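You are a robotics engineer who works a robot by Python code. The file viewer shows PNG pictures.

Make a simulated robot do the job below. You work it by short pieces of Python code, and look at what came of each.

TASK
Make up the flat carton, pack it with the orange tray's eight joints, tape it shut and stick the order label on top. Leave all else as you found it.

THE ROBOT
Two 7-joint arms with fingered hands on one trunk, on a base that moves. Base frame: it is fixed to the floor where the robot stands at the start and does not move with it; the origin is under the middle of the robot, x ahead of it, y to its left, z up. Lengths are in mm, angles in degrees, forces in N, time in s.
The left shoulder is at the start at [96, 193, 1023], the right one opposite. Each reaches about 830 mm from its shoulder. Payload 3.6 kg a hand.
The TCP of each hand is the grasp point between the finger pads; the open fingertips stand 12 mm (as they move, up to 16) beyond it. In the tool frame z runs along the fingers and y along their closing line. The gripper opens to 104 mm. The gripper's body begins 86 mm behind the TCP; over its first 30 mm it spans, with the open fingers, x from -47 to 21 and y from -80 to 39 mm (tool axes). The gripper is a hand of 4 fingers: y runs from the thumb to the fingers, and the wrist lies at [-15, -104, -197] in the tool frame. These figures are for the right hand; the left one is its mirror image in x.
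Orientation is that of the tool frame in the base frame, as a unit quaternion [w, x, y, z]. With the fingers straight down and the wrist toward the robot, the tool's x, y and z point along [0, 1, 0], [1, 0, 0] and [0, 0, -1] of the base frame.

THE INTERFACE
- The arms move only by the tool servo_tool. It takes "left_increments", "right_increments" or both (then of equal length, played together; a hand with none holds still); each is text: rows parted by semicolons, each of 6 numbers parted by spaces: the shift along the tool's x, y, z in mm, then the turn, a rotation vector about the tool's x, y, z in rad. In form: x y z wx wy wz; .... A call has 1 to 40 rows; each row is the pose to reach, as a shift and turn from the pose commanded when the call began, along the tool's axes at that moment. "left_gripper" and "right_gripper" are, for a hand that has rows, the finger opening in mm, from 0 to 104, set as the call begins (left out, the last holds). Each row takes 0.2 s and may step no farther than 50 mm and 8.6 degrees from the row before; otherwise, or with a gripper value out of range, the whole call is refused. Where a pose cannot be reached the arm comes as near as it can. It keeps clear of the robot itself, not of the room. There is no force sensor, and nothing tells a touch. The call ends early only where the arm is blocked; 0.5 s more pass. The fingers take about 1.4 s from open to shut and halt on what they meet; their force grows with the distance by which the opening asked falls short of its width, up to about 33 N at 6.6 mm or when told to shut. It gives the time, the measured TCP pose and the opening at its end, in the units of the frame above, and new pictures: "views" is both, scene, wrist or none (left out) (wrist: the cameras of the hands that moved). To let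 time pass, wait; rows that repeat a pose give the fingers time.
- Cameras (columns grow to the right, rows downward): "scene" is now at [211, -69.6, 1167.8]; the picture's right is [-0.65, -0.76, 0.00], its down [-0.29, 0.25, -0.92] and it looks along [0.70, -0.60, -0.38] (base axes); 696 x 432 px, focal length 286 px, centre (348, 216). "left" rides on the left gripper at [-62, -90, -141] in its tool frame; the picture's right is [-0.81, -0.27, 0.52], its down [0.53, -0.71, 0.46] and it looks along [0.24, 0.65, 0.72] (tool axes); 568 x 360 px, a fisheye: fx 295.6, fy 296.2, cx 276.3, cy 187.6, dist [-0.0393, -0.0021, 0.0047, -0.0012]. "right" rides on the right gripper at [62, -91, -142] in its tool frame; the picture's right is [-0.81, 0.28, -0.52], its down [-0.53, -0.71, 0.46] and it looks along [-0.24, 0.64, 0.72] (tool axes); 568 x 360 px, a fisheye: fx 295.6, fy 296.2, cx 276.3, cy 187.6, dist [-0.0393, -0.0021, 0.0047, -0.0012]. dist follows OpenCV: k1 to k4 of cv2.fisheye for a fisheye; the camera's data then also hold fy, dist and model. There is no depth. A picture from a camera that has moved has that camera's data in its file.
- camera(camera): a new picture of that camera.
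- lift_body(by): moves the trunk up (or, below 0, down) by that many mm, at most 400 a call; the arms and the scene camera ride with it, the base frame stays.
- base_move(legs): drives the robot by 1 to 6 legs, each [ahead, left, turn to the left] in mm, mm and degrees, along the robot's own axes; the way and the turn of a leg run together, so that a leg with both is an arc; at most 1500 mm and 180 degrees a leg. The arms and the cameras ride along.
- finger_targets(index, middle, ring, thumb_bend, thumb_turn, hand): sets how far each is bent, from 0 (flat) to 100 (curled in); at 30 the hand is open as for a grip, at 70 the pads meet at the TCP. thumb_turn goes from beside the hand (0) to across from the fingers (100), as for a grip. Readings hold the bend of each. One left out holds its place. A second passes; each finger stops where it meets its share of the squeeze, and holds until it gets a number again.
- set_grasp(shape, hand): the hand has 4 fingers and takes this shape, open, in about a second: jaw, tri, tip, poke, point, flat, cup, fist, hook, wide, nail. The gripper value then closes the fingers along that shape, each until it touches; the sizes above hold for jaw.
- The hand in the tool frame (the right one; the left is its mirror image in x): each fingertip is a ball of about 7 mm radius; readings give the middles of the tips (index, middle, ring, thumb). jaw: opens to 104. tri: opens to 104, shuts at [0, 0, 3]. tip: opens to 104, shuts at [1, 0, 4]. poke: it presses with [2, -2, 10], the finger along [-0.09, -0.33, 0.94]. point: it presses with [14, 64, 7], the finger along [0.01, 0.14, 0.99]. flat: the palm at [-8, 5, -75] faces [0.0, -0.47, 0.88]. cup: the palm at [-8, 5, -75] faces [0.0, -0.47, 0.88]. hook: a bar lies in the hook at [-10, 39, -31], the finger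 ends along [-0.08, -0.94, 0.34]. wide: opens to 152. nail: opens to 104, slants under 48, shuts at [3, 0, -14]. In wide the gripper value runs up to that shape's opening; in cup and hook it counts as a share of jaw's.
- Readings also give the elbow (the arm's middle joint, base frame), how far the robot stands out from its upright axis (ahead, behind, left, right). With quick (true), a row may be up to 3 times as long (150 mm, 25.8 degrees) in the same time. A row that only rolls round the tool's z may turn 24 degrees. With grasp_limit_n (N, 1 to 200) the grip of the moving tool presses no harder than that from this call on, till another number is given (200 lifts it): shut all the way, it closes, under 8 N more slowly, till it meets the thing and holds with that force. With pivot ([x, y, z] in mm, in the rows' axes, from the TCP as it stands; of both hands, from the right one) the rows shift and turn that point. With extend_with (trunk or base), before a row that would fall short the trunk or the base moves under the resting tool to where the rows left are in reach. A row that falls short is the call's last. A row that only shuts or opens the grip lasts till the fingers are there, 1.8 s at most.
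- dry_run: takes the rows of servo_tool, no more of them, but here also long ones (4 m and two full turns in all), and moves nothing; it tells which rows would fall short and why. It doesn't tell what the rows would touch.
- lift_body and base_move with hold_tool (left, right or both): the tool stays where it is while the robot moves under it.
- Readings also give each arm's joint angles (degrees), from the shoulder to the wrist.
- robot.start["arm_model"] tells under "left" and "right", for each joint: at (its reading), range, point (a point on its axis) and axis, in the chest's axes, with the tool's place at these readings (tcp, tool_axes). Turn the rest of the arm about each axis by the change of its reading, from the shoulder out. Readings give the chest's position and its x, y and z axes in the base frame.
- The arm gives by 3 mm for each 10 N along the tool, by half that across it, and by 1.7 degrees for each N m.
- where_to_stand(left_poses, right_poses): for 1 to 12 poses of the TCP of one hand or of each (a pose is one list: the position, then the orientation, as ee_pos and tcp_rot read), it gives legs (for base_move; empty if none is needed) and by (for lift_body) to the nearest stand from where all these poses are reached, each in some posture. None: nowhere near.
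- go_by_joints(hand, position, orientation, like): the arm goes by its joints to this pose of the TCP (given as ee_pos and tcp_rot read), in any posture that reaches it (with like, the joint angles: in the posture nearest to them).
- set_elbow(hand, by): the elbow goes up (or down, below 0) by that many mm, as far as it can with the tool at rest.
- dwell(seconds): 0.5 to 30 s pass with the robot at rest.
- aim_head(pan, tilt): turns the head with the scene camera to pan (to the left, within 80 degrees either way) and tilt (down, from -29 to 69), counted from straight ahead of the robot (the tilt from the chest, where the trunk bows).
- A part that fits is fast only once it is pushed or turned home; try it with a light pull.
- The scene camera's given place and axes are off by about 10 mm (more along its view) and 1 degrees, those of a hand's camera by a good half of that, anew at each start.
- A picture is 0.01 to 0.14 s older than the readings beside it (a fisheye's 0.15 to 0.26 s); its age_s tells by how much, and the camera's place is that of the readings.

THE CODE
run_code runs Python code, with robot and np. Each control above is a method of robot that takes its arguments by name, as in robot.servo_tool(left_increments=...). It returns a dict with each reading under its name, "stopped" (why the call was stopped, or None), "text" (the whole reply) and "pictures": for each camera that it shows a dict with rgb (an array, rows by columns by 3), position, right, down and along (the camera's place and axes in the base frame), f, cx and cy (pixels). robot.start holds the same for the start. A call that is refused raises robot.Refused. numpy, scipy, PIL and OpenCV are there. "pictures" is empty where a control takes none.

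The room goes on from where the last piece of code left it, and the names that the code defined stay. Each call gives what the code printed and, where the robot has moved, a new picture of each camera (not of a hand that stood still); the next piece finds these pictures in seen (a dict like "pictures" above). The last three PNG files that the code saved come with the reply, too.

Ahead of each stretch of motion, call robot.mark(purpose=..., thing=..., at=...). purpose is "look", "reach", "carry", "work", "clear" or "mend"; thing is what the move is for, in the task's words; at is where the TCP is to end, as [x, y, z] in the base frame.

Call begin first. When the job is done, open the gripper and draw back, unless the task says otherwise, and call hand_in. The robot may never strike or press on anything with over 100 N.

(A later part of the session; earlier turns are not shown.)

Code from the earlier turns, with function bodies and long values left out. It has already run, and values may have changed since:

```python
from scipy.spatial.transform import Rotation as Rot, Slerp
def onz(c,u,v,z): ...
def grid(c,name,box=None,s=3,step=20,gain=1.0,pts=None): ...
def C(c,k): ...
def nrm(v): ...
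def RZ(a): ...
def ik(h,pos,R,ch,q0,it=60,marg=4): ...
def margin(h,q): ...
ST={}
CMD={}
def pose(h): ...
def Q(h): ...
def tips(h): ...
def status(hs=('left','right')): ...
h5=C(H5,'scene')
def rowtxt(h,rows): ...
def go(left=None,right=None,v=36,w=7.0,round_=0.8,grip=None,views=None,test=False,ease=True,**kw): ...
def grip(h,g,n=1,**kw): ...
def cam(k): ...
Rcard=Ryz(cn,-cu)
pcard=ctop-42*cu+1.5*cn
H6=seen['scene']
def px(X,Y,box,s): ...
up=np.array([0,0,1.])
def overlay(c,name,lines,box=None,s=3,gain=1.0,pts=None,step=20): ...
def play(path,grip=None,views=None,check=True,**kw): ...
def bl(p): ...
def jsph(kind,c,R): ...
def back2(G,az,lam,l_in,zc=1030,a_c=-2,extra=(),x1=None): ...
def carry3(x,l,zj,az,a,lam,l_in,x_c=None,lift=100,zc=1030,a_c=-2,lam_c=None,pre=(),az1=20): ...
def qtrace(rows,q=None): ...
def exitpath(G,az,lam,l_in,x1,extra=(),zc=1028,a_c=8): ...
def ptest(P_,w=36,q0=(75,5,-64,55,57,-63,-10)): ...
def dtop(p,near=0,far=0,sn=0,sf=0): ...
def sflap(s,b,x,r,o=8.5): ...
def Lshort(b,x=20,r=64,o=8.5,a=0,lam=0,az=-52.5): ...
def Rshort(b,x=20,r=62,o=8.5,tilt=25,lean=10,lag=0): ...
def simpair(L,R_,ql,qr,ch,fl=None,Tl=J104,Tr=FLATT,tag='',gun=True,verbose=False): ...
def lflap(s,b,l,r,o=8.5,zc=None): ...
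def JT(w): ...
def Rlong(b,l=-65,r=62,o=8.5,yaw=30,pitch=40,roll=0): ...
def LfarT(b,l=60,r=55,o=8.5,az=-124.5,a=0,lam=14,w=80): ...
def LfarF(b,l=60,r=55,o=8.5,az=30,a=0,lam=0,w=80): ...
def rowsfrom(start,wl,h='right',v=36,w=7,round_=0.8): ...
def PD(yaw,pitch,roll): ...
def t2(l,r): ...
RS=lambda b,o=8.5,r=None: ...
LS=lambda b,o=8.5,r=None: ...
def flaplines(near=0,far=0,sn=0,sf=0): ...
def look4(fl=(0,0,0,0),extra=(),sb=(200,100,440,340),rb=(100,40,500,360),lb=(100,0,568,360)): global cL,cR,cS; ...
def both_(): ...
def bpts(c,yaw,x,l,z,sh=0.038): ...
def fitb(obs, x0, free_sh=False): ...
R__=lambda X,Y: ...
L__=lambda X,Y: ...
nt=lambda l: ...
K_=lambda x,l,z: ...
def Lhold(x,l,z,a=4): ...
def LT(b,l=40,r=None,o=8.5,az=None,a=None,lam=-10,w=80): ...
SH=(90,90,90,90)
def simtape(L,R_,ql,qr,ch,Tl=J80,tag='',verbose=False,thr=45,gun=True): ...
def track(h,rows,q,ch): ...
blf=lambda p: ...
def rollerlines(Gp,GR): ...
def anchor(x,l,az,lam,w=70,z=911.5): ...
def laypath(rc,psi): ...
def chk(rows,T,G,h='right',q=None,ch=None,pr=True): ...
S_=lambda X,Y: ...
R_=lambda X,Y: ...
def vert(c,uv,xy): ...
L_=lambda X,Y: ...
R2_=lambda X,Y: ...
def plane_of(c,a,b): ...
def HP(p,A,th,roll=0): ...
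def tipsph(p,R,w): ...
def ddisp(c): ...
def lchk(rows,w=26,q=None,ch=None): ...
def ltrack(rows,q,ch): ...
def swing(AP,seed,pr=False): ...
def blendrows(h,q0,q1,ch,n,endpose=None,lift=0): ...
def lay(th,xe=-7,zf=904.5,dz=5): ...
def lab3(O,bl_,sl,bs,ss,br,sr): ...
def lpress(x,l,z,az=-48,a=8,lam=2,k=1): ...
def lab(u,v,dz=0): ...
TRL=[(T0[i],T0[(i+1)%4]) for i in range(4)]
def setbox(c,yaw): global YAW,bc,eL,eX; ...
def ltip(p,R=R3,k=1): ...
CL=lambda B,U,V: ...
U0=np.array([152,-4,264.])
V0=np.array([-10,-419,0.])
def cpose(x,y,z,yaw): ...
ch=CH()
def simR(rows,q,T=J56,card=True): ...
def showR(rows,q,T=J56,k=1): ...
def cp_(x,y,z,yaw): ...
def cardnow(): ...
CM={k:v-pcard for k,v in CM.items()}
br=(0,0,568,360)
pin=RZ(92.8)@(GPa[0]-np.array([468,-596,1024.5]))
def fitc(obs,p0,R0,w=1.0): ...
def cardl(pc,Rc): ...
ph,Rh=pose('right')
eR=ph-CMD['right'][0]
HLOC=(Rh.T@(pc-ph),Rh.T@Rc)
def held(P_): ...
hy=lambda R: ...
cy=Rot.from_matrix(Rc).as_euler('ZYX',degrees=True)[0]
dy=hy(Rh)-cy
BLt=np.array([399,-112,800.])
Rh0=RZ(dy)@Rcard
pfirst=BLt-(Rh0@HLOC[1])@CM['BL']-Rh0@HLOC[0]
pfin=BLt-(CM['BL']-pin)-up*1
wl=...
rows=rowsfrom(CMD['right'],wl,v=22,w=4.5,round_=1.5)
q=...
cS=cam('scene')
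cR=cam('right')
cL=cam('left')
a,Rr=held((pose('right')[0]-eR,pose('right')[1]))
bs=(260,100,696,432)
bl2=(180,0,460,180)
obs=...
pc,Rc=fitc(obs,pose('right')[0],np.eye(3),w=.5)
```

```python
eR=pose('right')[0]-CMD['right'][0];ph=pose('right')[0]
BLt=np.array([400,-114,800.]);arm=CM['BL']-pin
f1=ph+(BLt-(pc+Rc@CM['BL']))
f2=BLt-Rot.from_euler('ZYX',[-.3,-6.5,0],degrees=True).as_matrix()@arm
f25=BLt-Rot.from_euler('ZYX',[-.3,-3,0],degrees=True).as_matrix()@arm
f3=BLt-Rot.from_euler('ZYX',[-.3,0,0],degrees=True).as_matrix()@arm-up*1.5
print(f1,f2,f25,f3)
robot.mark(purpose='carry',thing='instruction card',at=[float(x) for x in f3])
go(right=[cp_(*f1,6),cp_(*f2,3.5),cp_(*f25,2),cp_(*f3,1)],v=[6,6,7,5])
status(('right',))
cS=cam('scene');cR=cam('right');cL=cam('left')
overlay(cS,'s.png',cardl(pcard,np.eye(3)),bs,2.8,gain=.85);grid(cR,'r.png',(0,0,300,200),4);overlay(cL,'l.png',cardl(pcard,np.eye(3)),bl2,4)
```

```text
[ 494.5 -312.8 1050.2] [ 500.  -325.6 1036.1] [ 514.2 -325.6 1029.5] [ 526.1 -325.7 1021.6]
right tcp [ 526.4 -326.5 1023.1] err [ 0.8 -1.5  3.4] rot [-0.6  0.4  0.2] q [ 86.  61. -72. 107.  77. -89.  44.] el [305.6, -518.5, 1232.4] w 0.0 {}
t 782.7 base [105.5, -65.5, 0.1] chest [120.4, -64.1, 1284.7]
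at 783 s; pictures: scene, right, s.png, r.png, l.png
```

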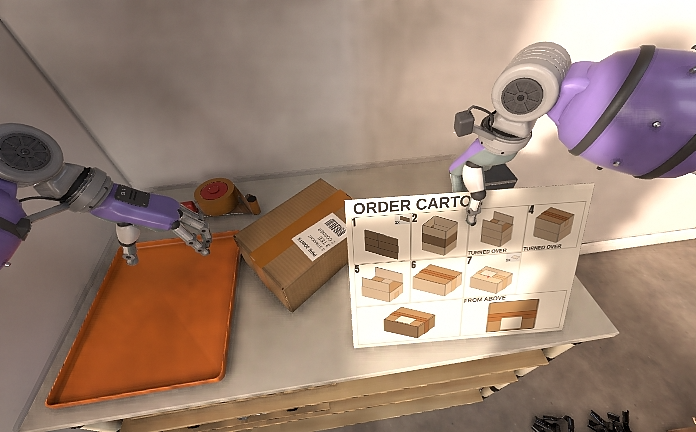

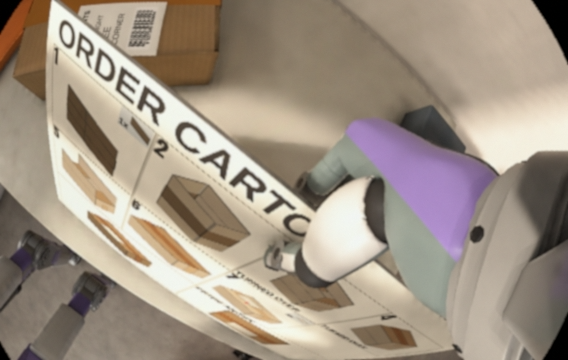

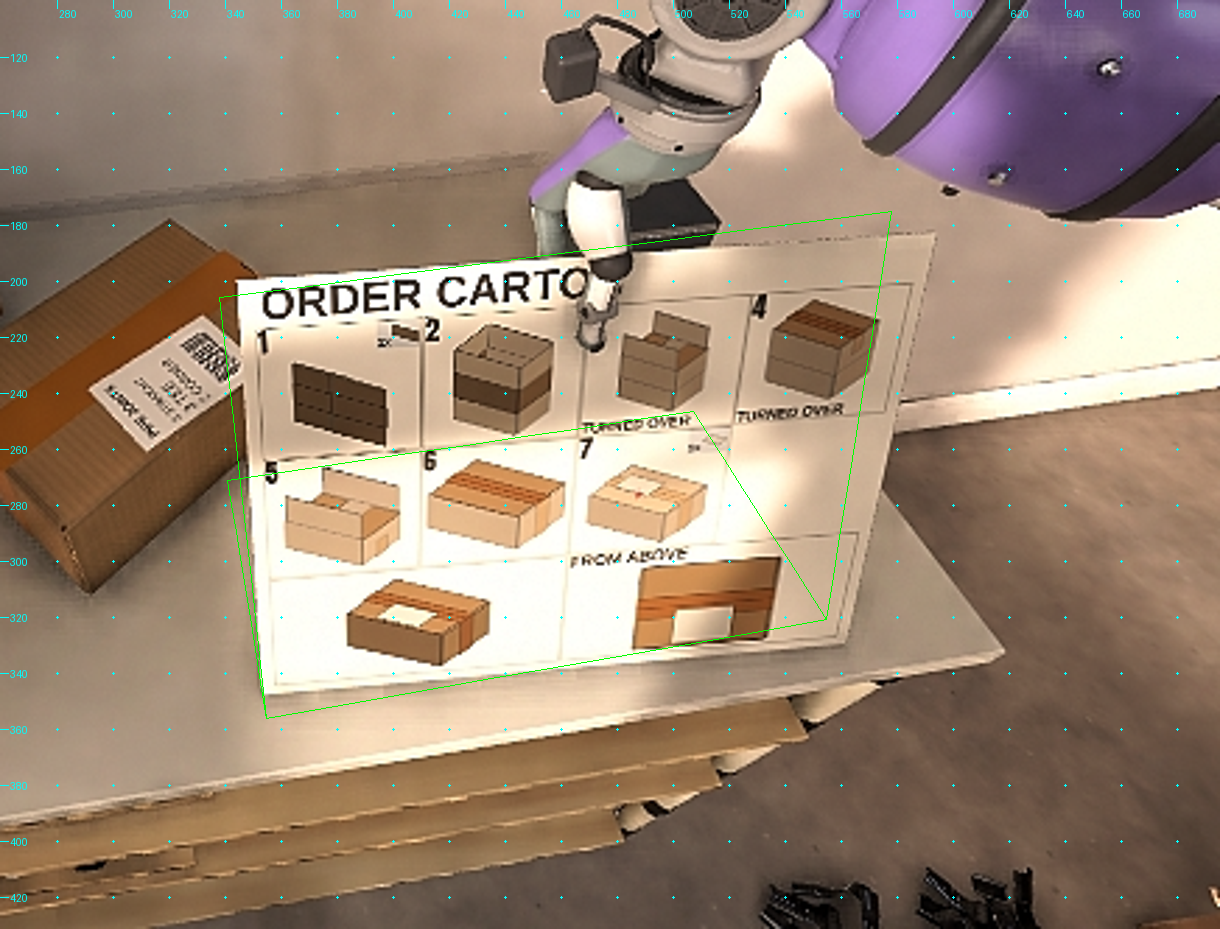

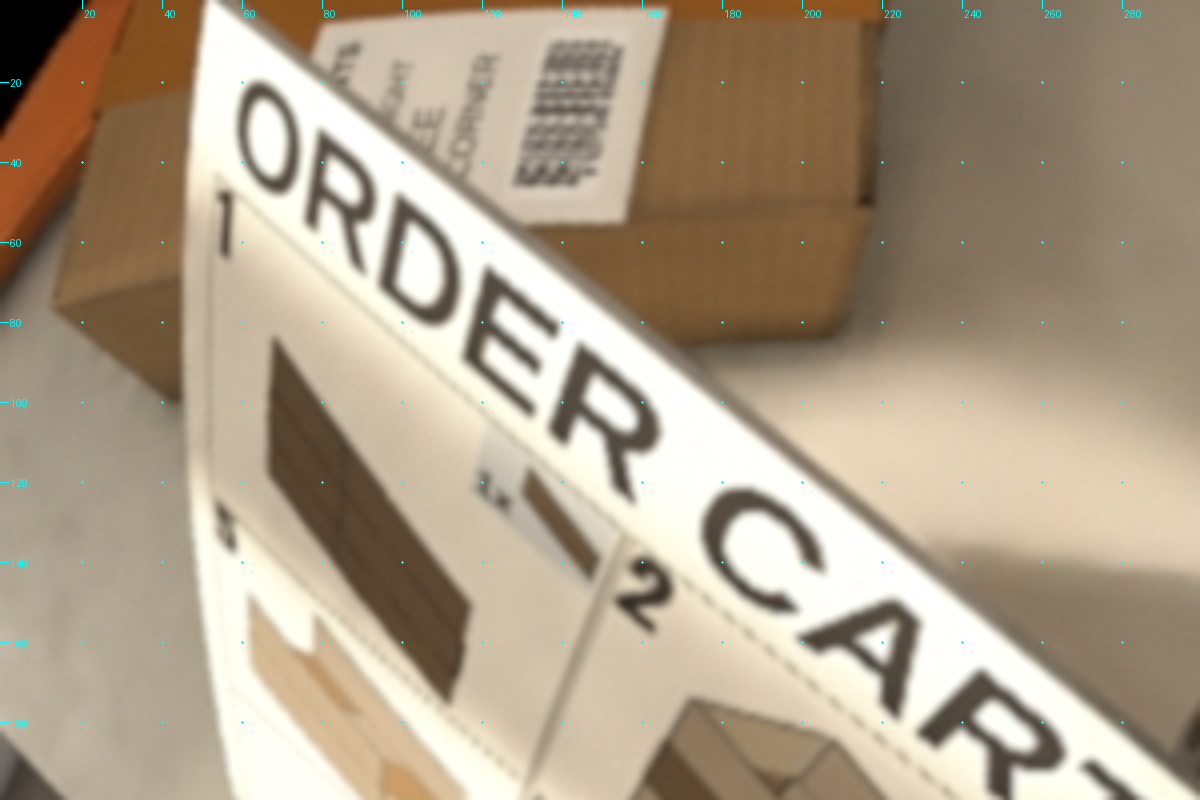

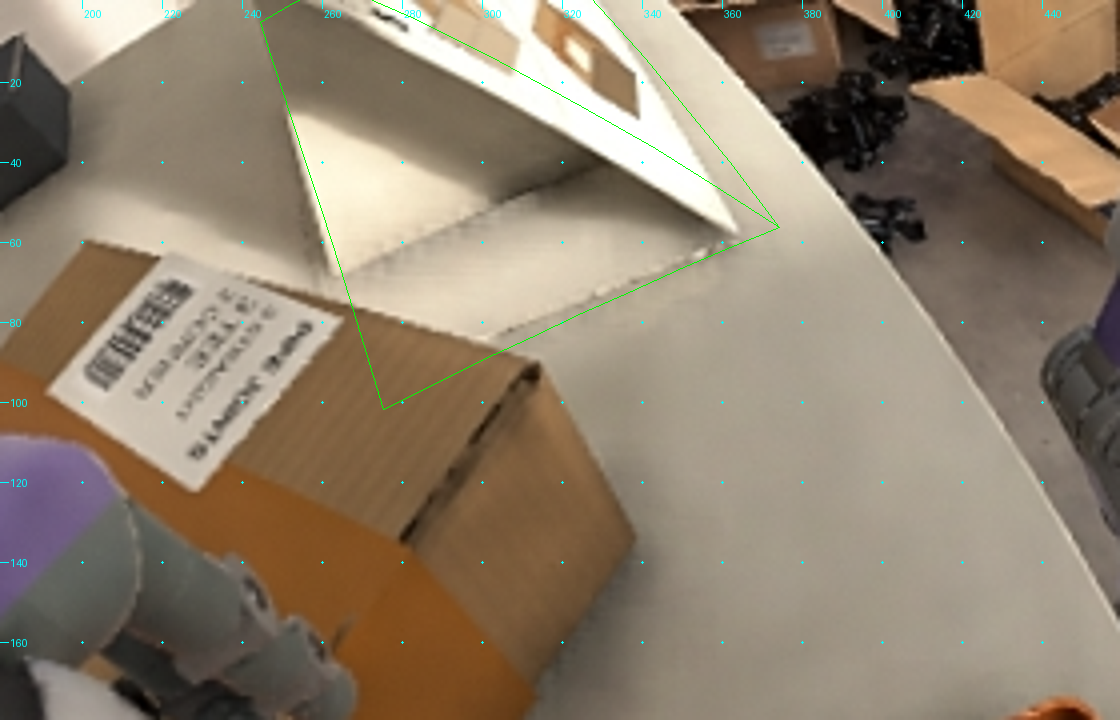

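```python
obs=[(cS,'TL',np.array(px(237,281,bs,2.8))),(cS,'TR',np.array(px(936,232,bs,2.8))),(cS,'BL',np.array(px(262,694,bs,2.8))),(cS,'BR',np.array(px(845,645,bs,2.8))),(cL,'BL',np.array(px(738,235,bl2,4)))]
pc,Rc=fitc(obs,pose('right')[0],np.eye(3),w=.3)
print(blf(pc+Rc@CM['RL']),np.mean([pc+Rc@v for v in CM.values()],0)-np.mean([pcard+v for v in CM.values()],0))
print(np.round(tips('right'),1))
```

```text
res [ 0.8 -1.1  0.4 -0.8  1.1 -0.1 -0.4  0.1  1.7  1.5 -0.1  0.8  0. ]
p [ 526.1 -327.4 1025.6] yaw,pitch,roll [-4.8 -0.6 -0.2]
{'BL': [419.0, -104.0, 798.0], 'TL': [568.0, -120.0, 1064.0], 'TR': [523.0, -536.0, 1065.0], 'BR': [374.0, -521.0, 800.0], 'RL': [607.0, -124.0, 803.0], 'RR': [562.0, -541.0, 804.0]}
[-96.7 -35.8 802.9] [ -2.8 -10.    0.9]
[[ 526.6 -321.  1019.4]
 [ 527.  -337.8 1020.1]
 [ 525.9 -354.2 1022.8]
 [ 516.7 -326.5 1026.1]]
at 783 s; pictures: none, as the robot has not moved
```

```python
p,R=CMD['right'];axh=Rc@nrm(U0)
E1=(p+axh*70,R);E2=(p+axh*105+np.array([-15,-25,45.]),R)
rows=rowsfrom(CMD['right'],[E1,E2],v=[20,26])
CB,CU,CV=pc+Rc@CM['BL'],Rc@U0,Rc@V0
q=showR(rows,Q('right'))
robot.mark(purpose='clear',thing='instruction card',at=[float(x) for x in E2[0]])
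grip('right',64,n=2)
print(ST['right_grip_width'])
if ST['right_grip_width']>40:
    play({'right':rows})
status()
cS=cam('scene');cR=cam('right');cL=cam('left')
overlay(cS,'s.png',cardl(pcard,np.eye(3))+TRL,(0,100,696,432),2,gain=.9);grid(cR,'r.png',(0,0,400,260),3.2);grid(cL,'l.png',(140,0,420,280),4)
```

```text
0 [ 528. -325. 1024.] [ 87.  62. -72. 107.  77. -89.  44.] 26 0 [ 308. -517. 1229.] (16, 'palm') {}
1 [ 534. -326. 1036.] [ 88.  61. -71. 105.  78. -91.  43.] 24 0 [ 313. -515. 1232.] (20, 'fing') {}
2 [ 544. -327. 1052.] [ 90.  59. -70. 103.  79. -93.  42.] 22 0 [ 320. -510. 1237.] (22, 'fing') {}
3 [ 553. -328. 1069.] [ 92.  58. -70. 100.  80. -95.  41.] 20 0 [ 327. -506. 1243.] (24, 'fing') {}
4 [ 559. -332. 1088.] [ 95.  57. -69.  98.  81. -97.  39.] 18 0 [ 332. -503. 1250.] (34, 'fing') {}
5 [ 561. -339. 1111.] [  97.   57.  -68.   97.   83. -100.   38.] 15 0 [ 333. -503. 1258.] (43, 'fing') {}
6 [ 561. -347. 1134.] [  99.   57.  -67.   95.   84. -103.   36.] 12 0 [ 333. -503. 1267.] (59, 'fing') {}
7 [ 562. -353. 1151.] [ 101.   57.  -66.   93.   85. -105.   35.] 10 0 [ 334. -503. 1274.] (72, 'fing') {}
8 [ 562. -355. 1156.] [ 102.   57.  -66.   93.   85. -106.   35.] 9 0 [ 334. -503. 1276.] (77, 'fing') {}
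62.7
left tcp [574.4 188.7 988.4] err [-0.6 -1.3  3.4] rot [0.1 0.1 0.1] q [ 64.  51. -42.  89.  89. -86. -56.] el [311.7, 357.5, 1156.2] w 94.8 {'lwall': (67, 'fore')}
right tcp [ 561.4 -356.4 1161. ] err [-0.4 -1.   4.8] rot [-0.5  0.   0.2] q [ 103.   57.  -67.   93.   85. -106.   35.] el [333.1, -504.6, 1281.5] w 62.7 {}
t 786.8 base [105.5, -65.5, 0.1] chest [121.0, -63.7, 1282.5]
at 787 s; pictures: scene, right, s.png, r.png, l.png
```

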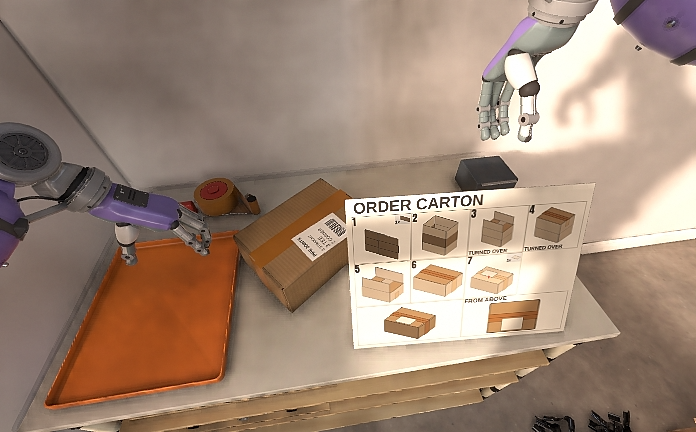

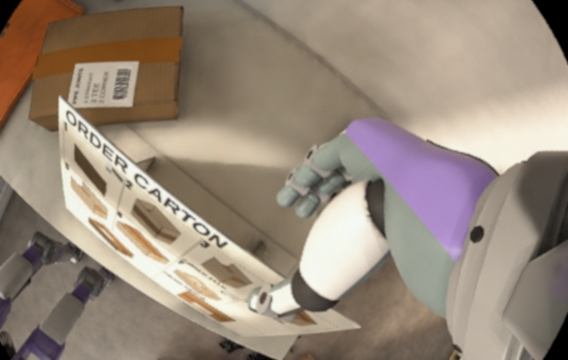

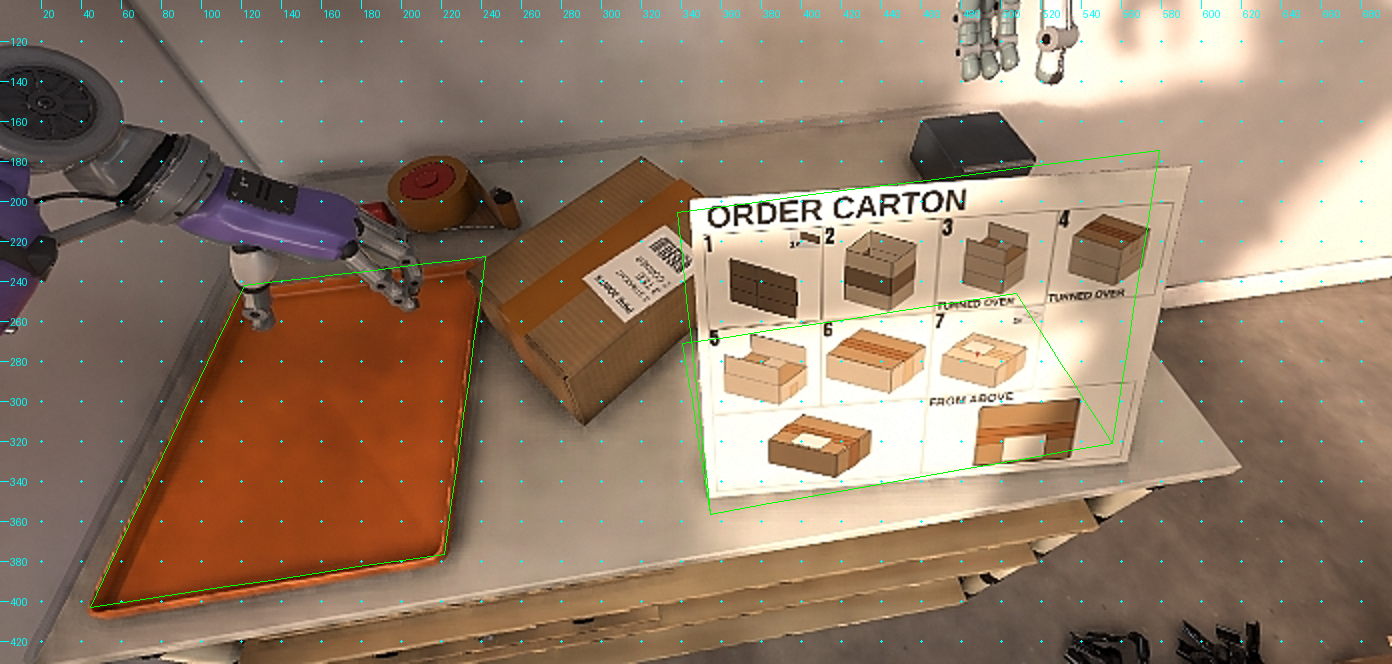

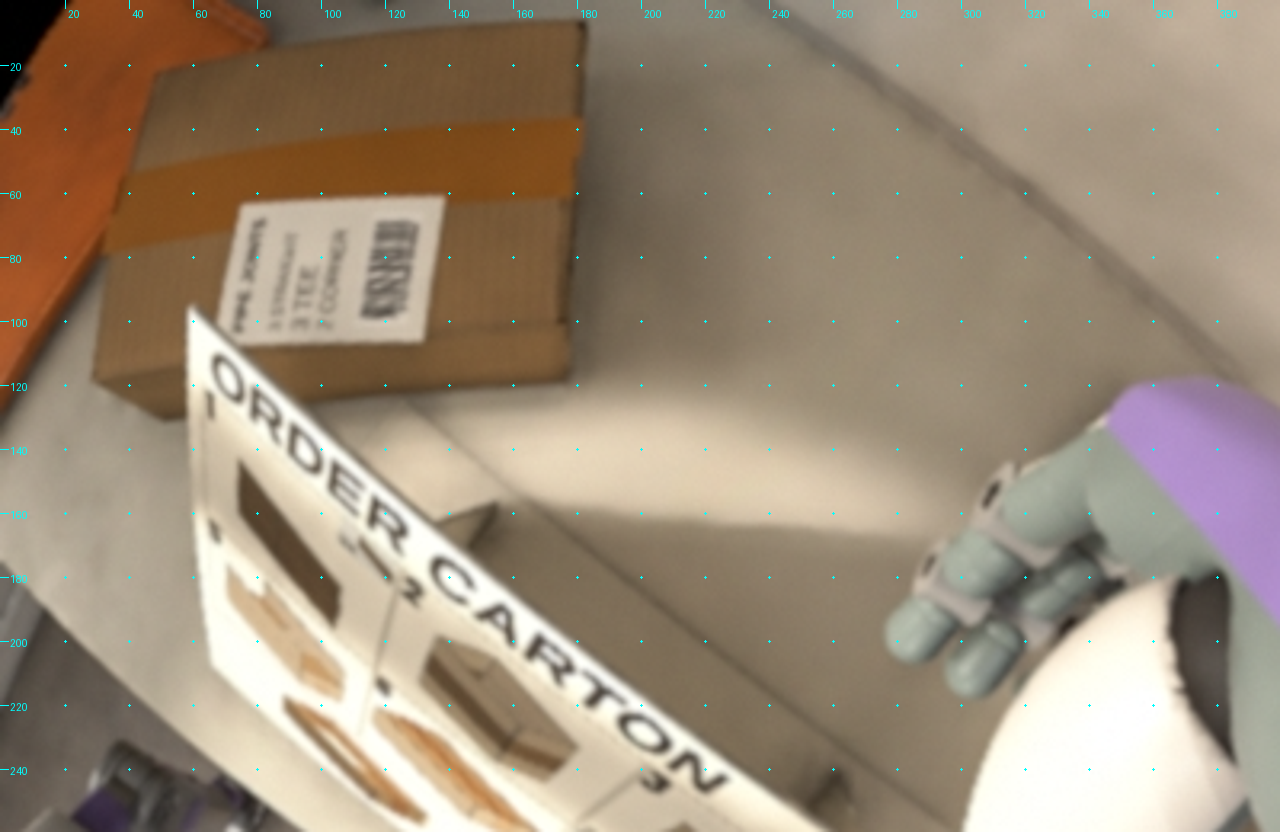

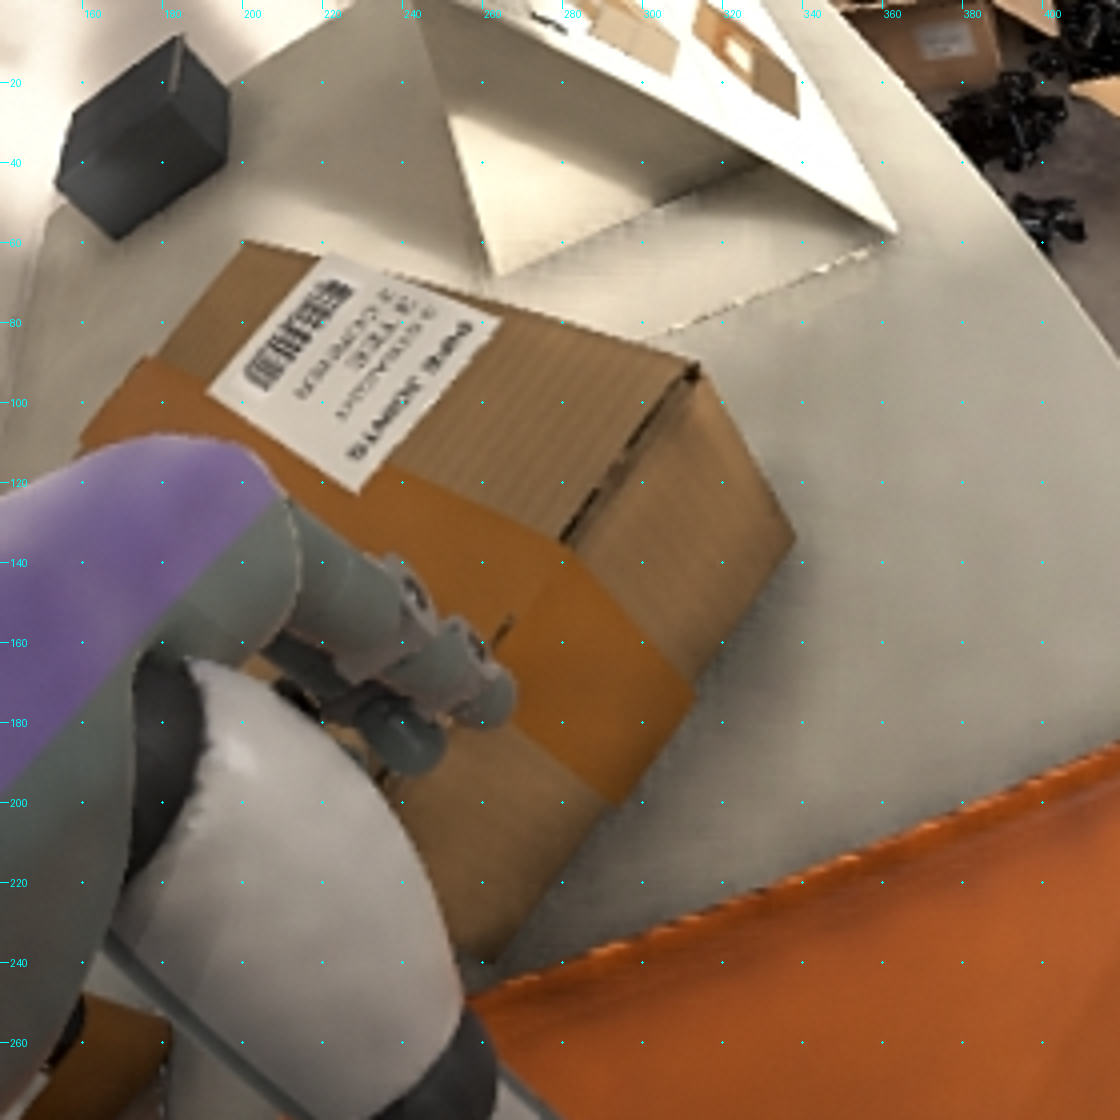

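```python
bl_=(140,0,420,280);br_=(0,0,400,260);bs_=(0,100,696,432)
O={'-l near':((327,253),None,(425,343)),'-l far':((207,391),(668,225),(446,195)),'+l far':((358,495),(583,279),(241,203)),'+l near':((502,319),(624,322),None)}
Cn=lab3(O,bl_,4,bs_,2,br_,3.2)
# gun roll top centre and dispenser, now and at the start
print('roll now',onz(cS,*px(430,178,bs_,2),858),'start',onz(h5 if False else C(H6,'scene'),*px(676,238,(0,150,330,432),3.6),858))
print('roller now',onz(cS,*px(503,195,bs_,2),858),'start',onz(C(H6,'scene'),*px(818,268,(0,150,330,432),3.6),858))
grid(cS,'s.png',(440,140,540,210),8);grid(h5,'a.png',(415,150,515,220),8)
print('disp now',onz(cS,*px(921,118,bs_,2),872),'start',onz(h5,*px(464,68,(280,150,696,432),3),872))
```

```text
-l near [-94.  -65.9 902.8] [3.1, 3.1]
-l far [-18.7 -71.3 903.6] [1.9, 1.5, 1.1]
+l far [ -9.2  44.8 903. ] [1.9, 1.2, 0.8]
+l near [-83.9  50.3 905. ] [1.4, 1.4]
roll now [886.  199.6 858. ] start [886.9 207.3 858. ]
roller now [830.7  97.5 858. ] start [823.6 102.5 858. ]
disp now [ 856.1 -505.9  872. ] start [ 854.6 -505.3  872. ]
at 787 s; pictures: s.png, a.png
```

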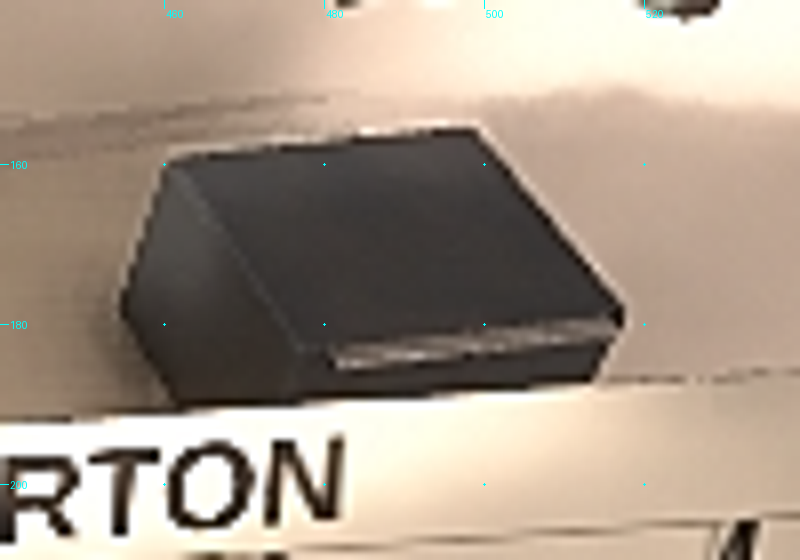

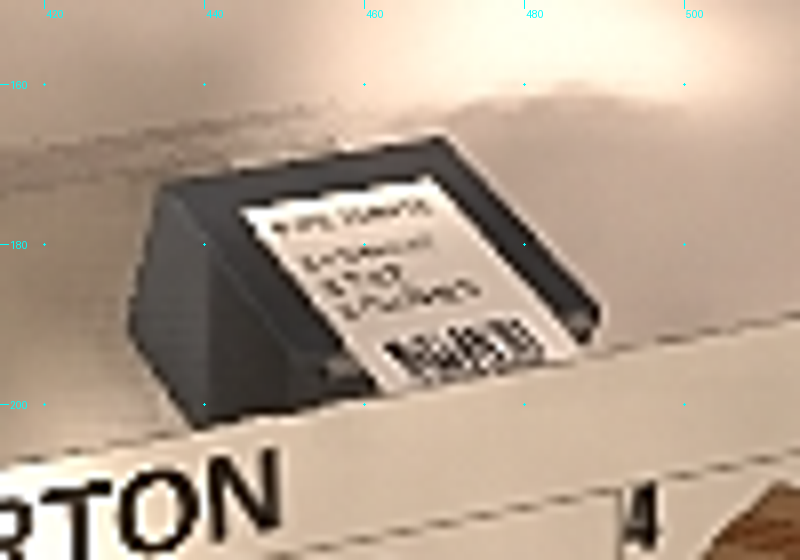

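Request:
hand_in()

```text
Handed in.
```

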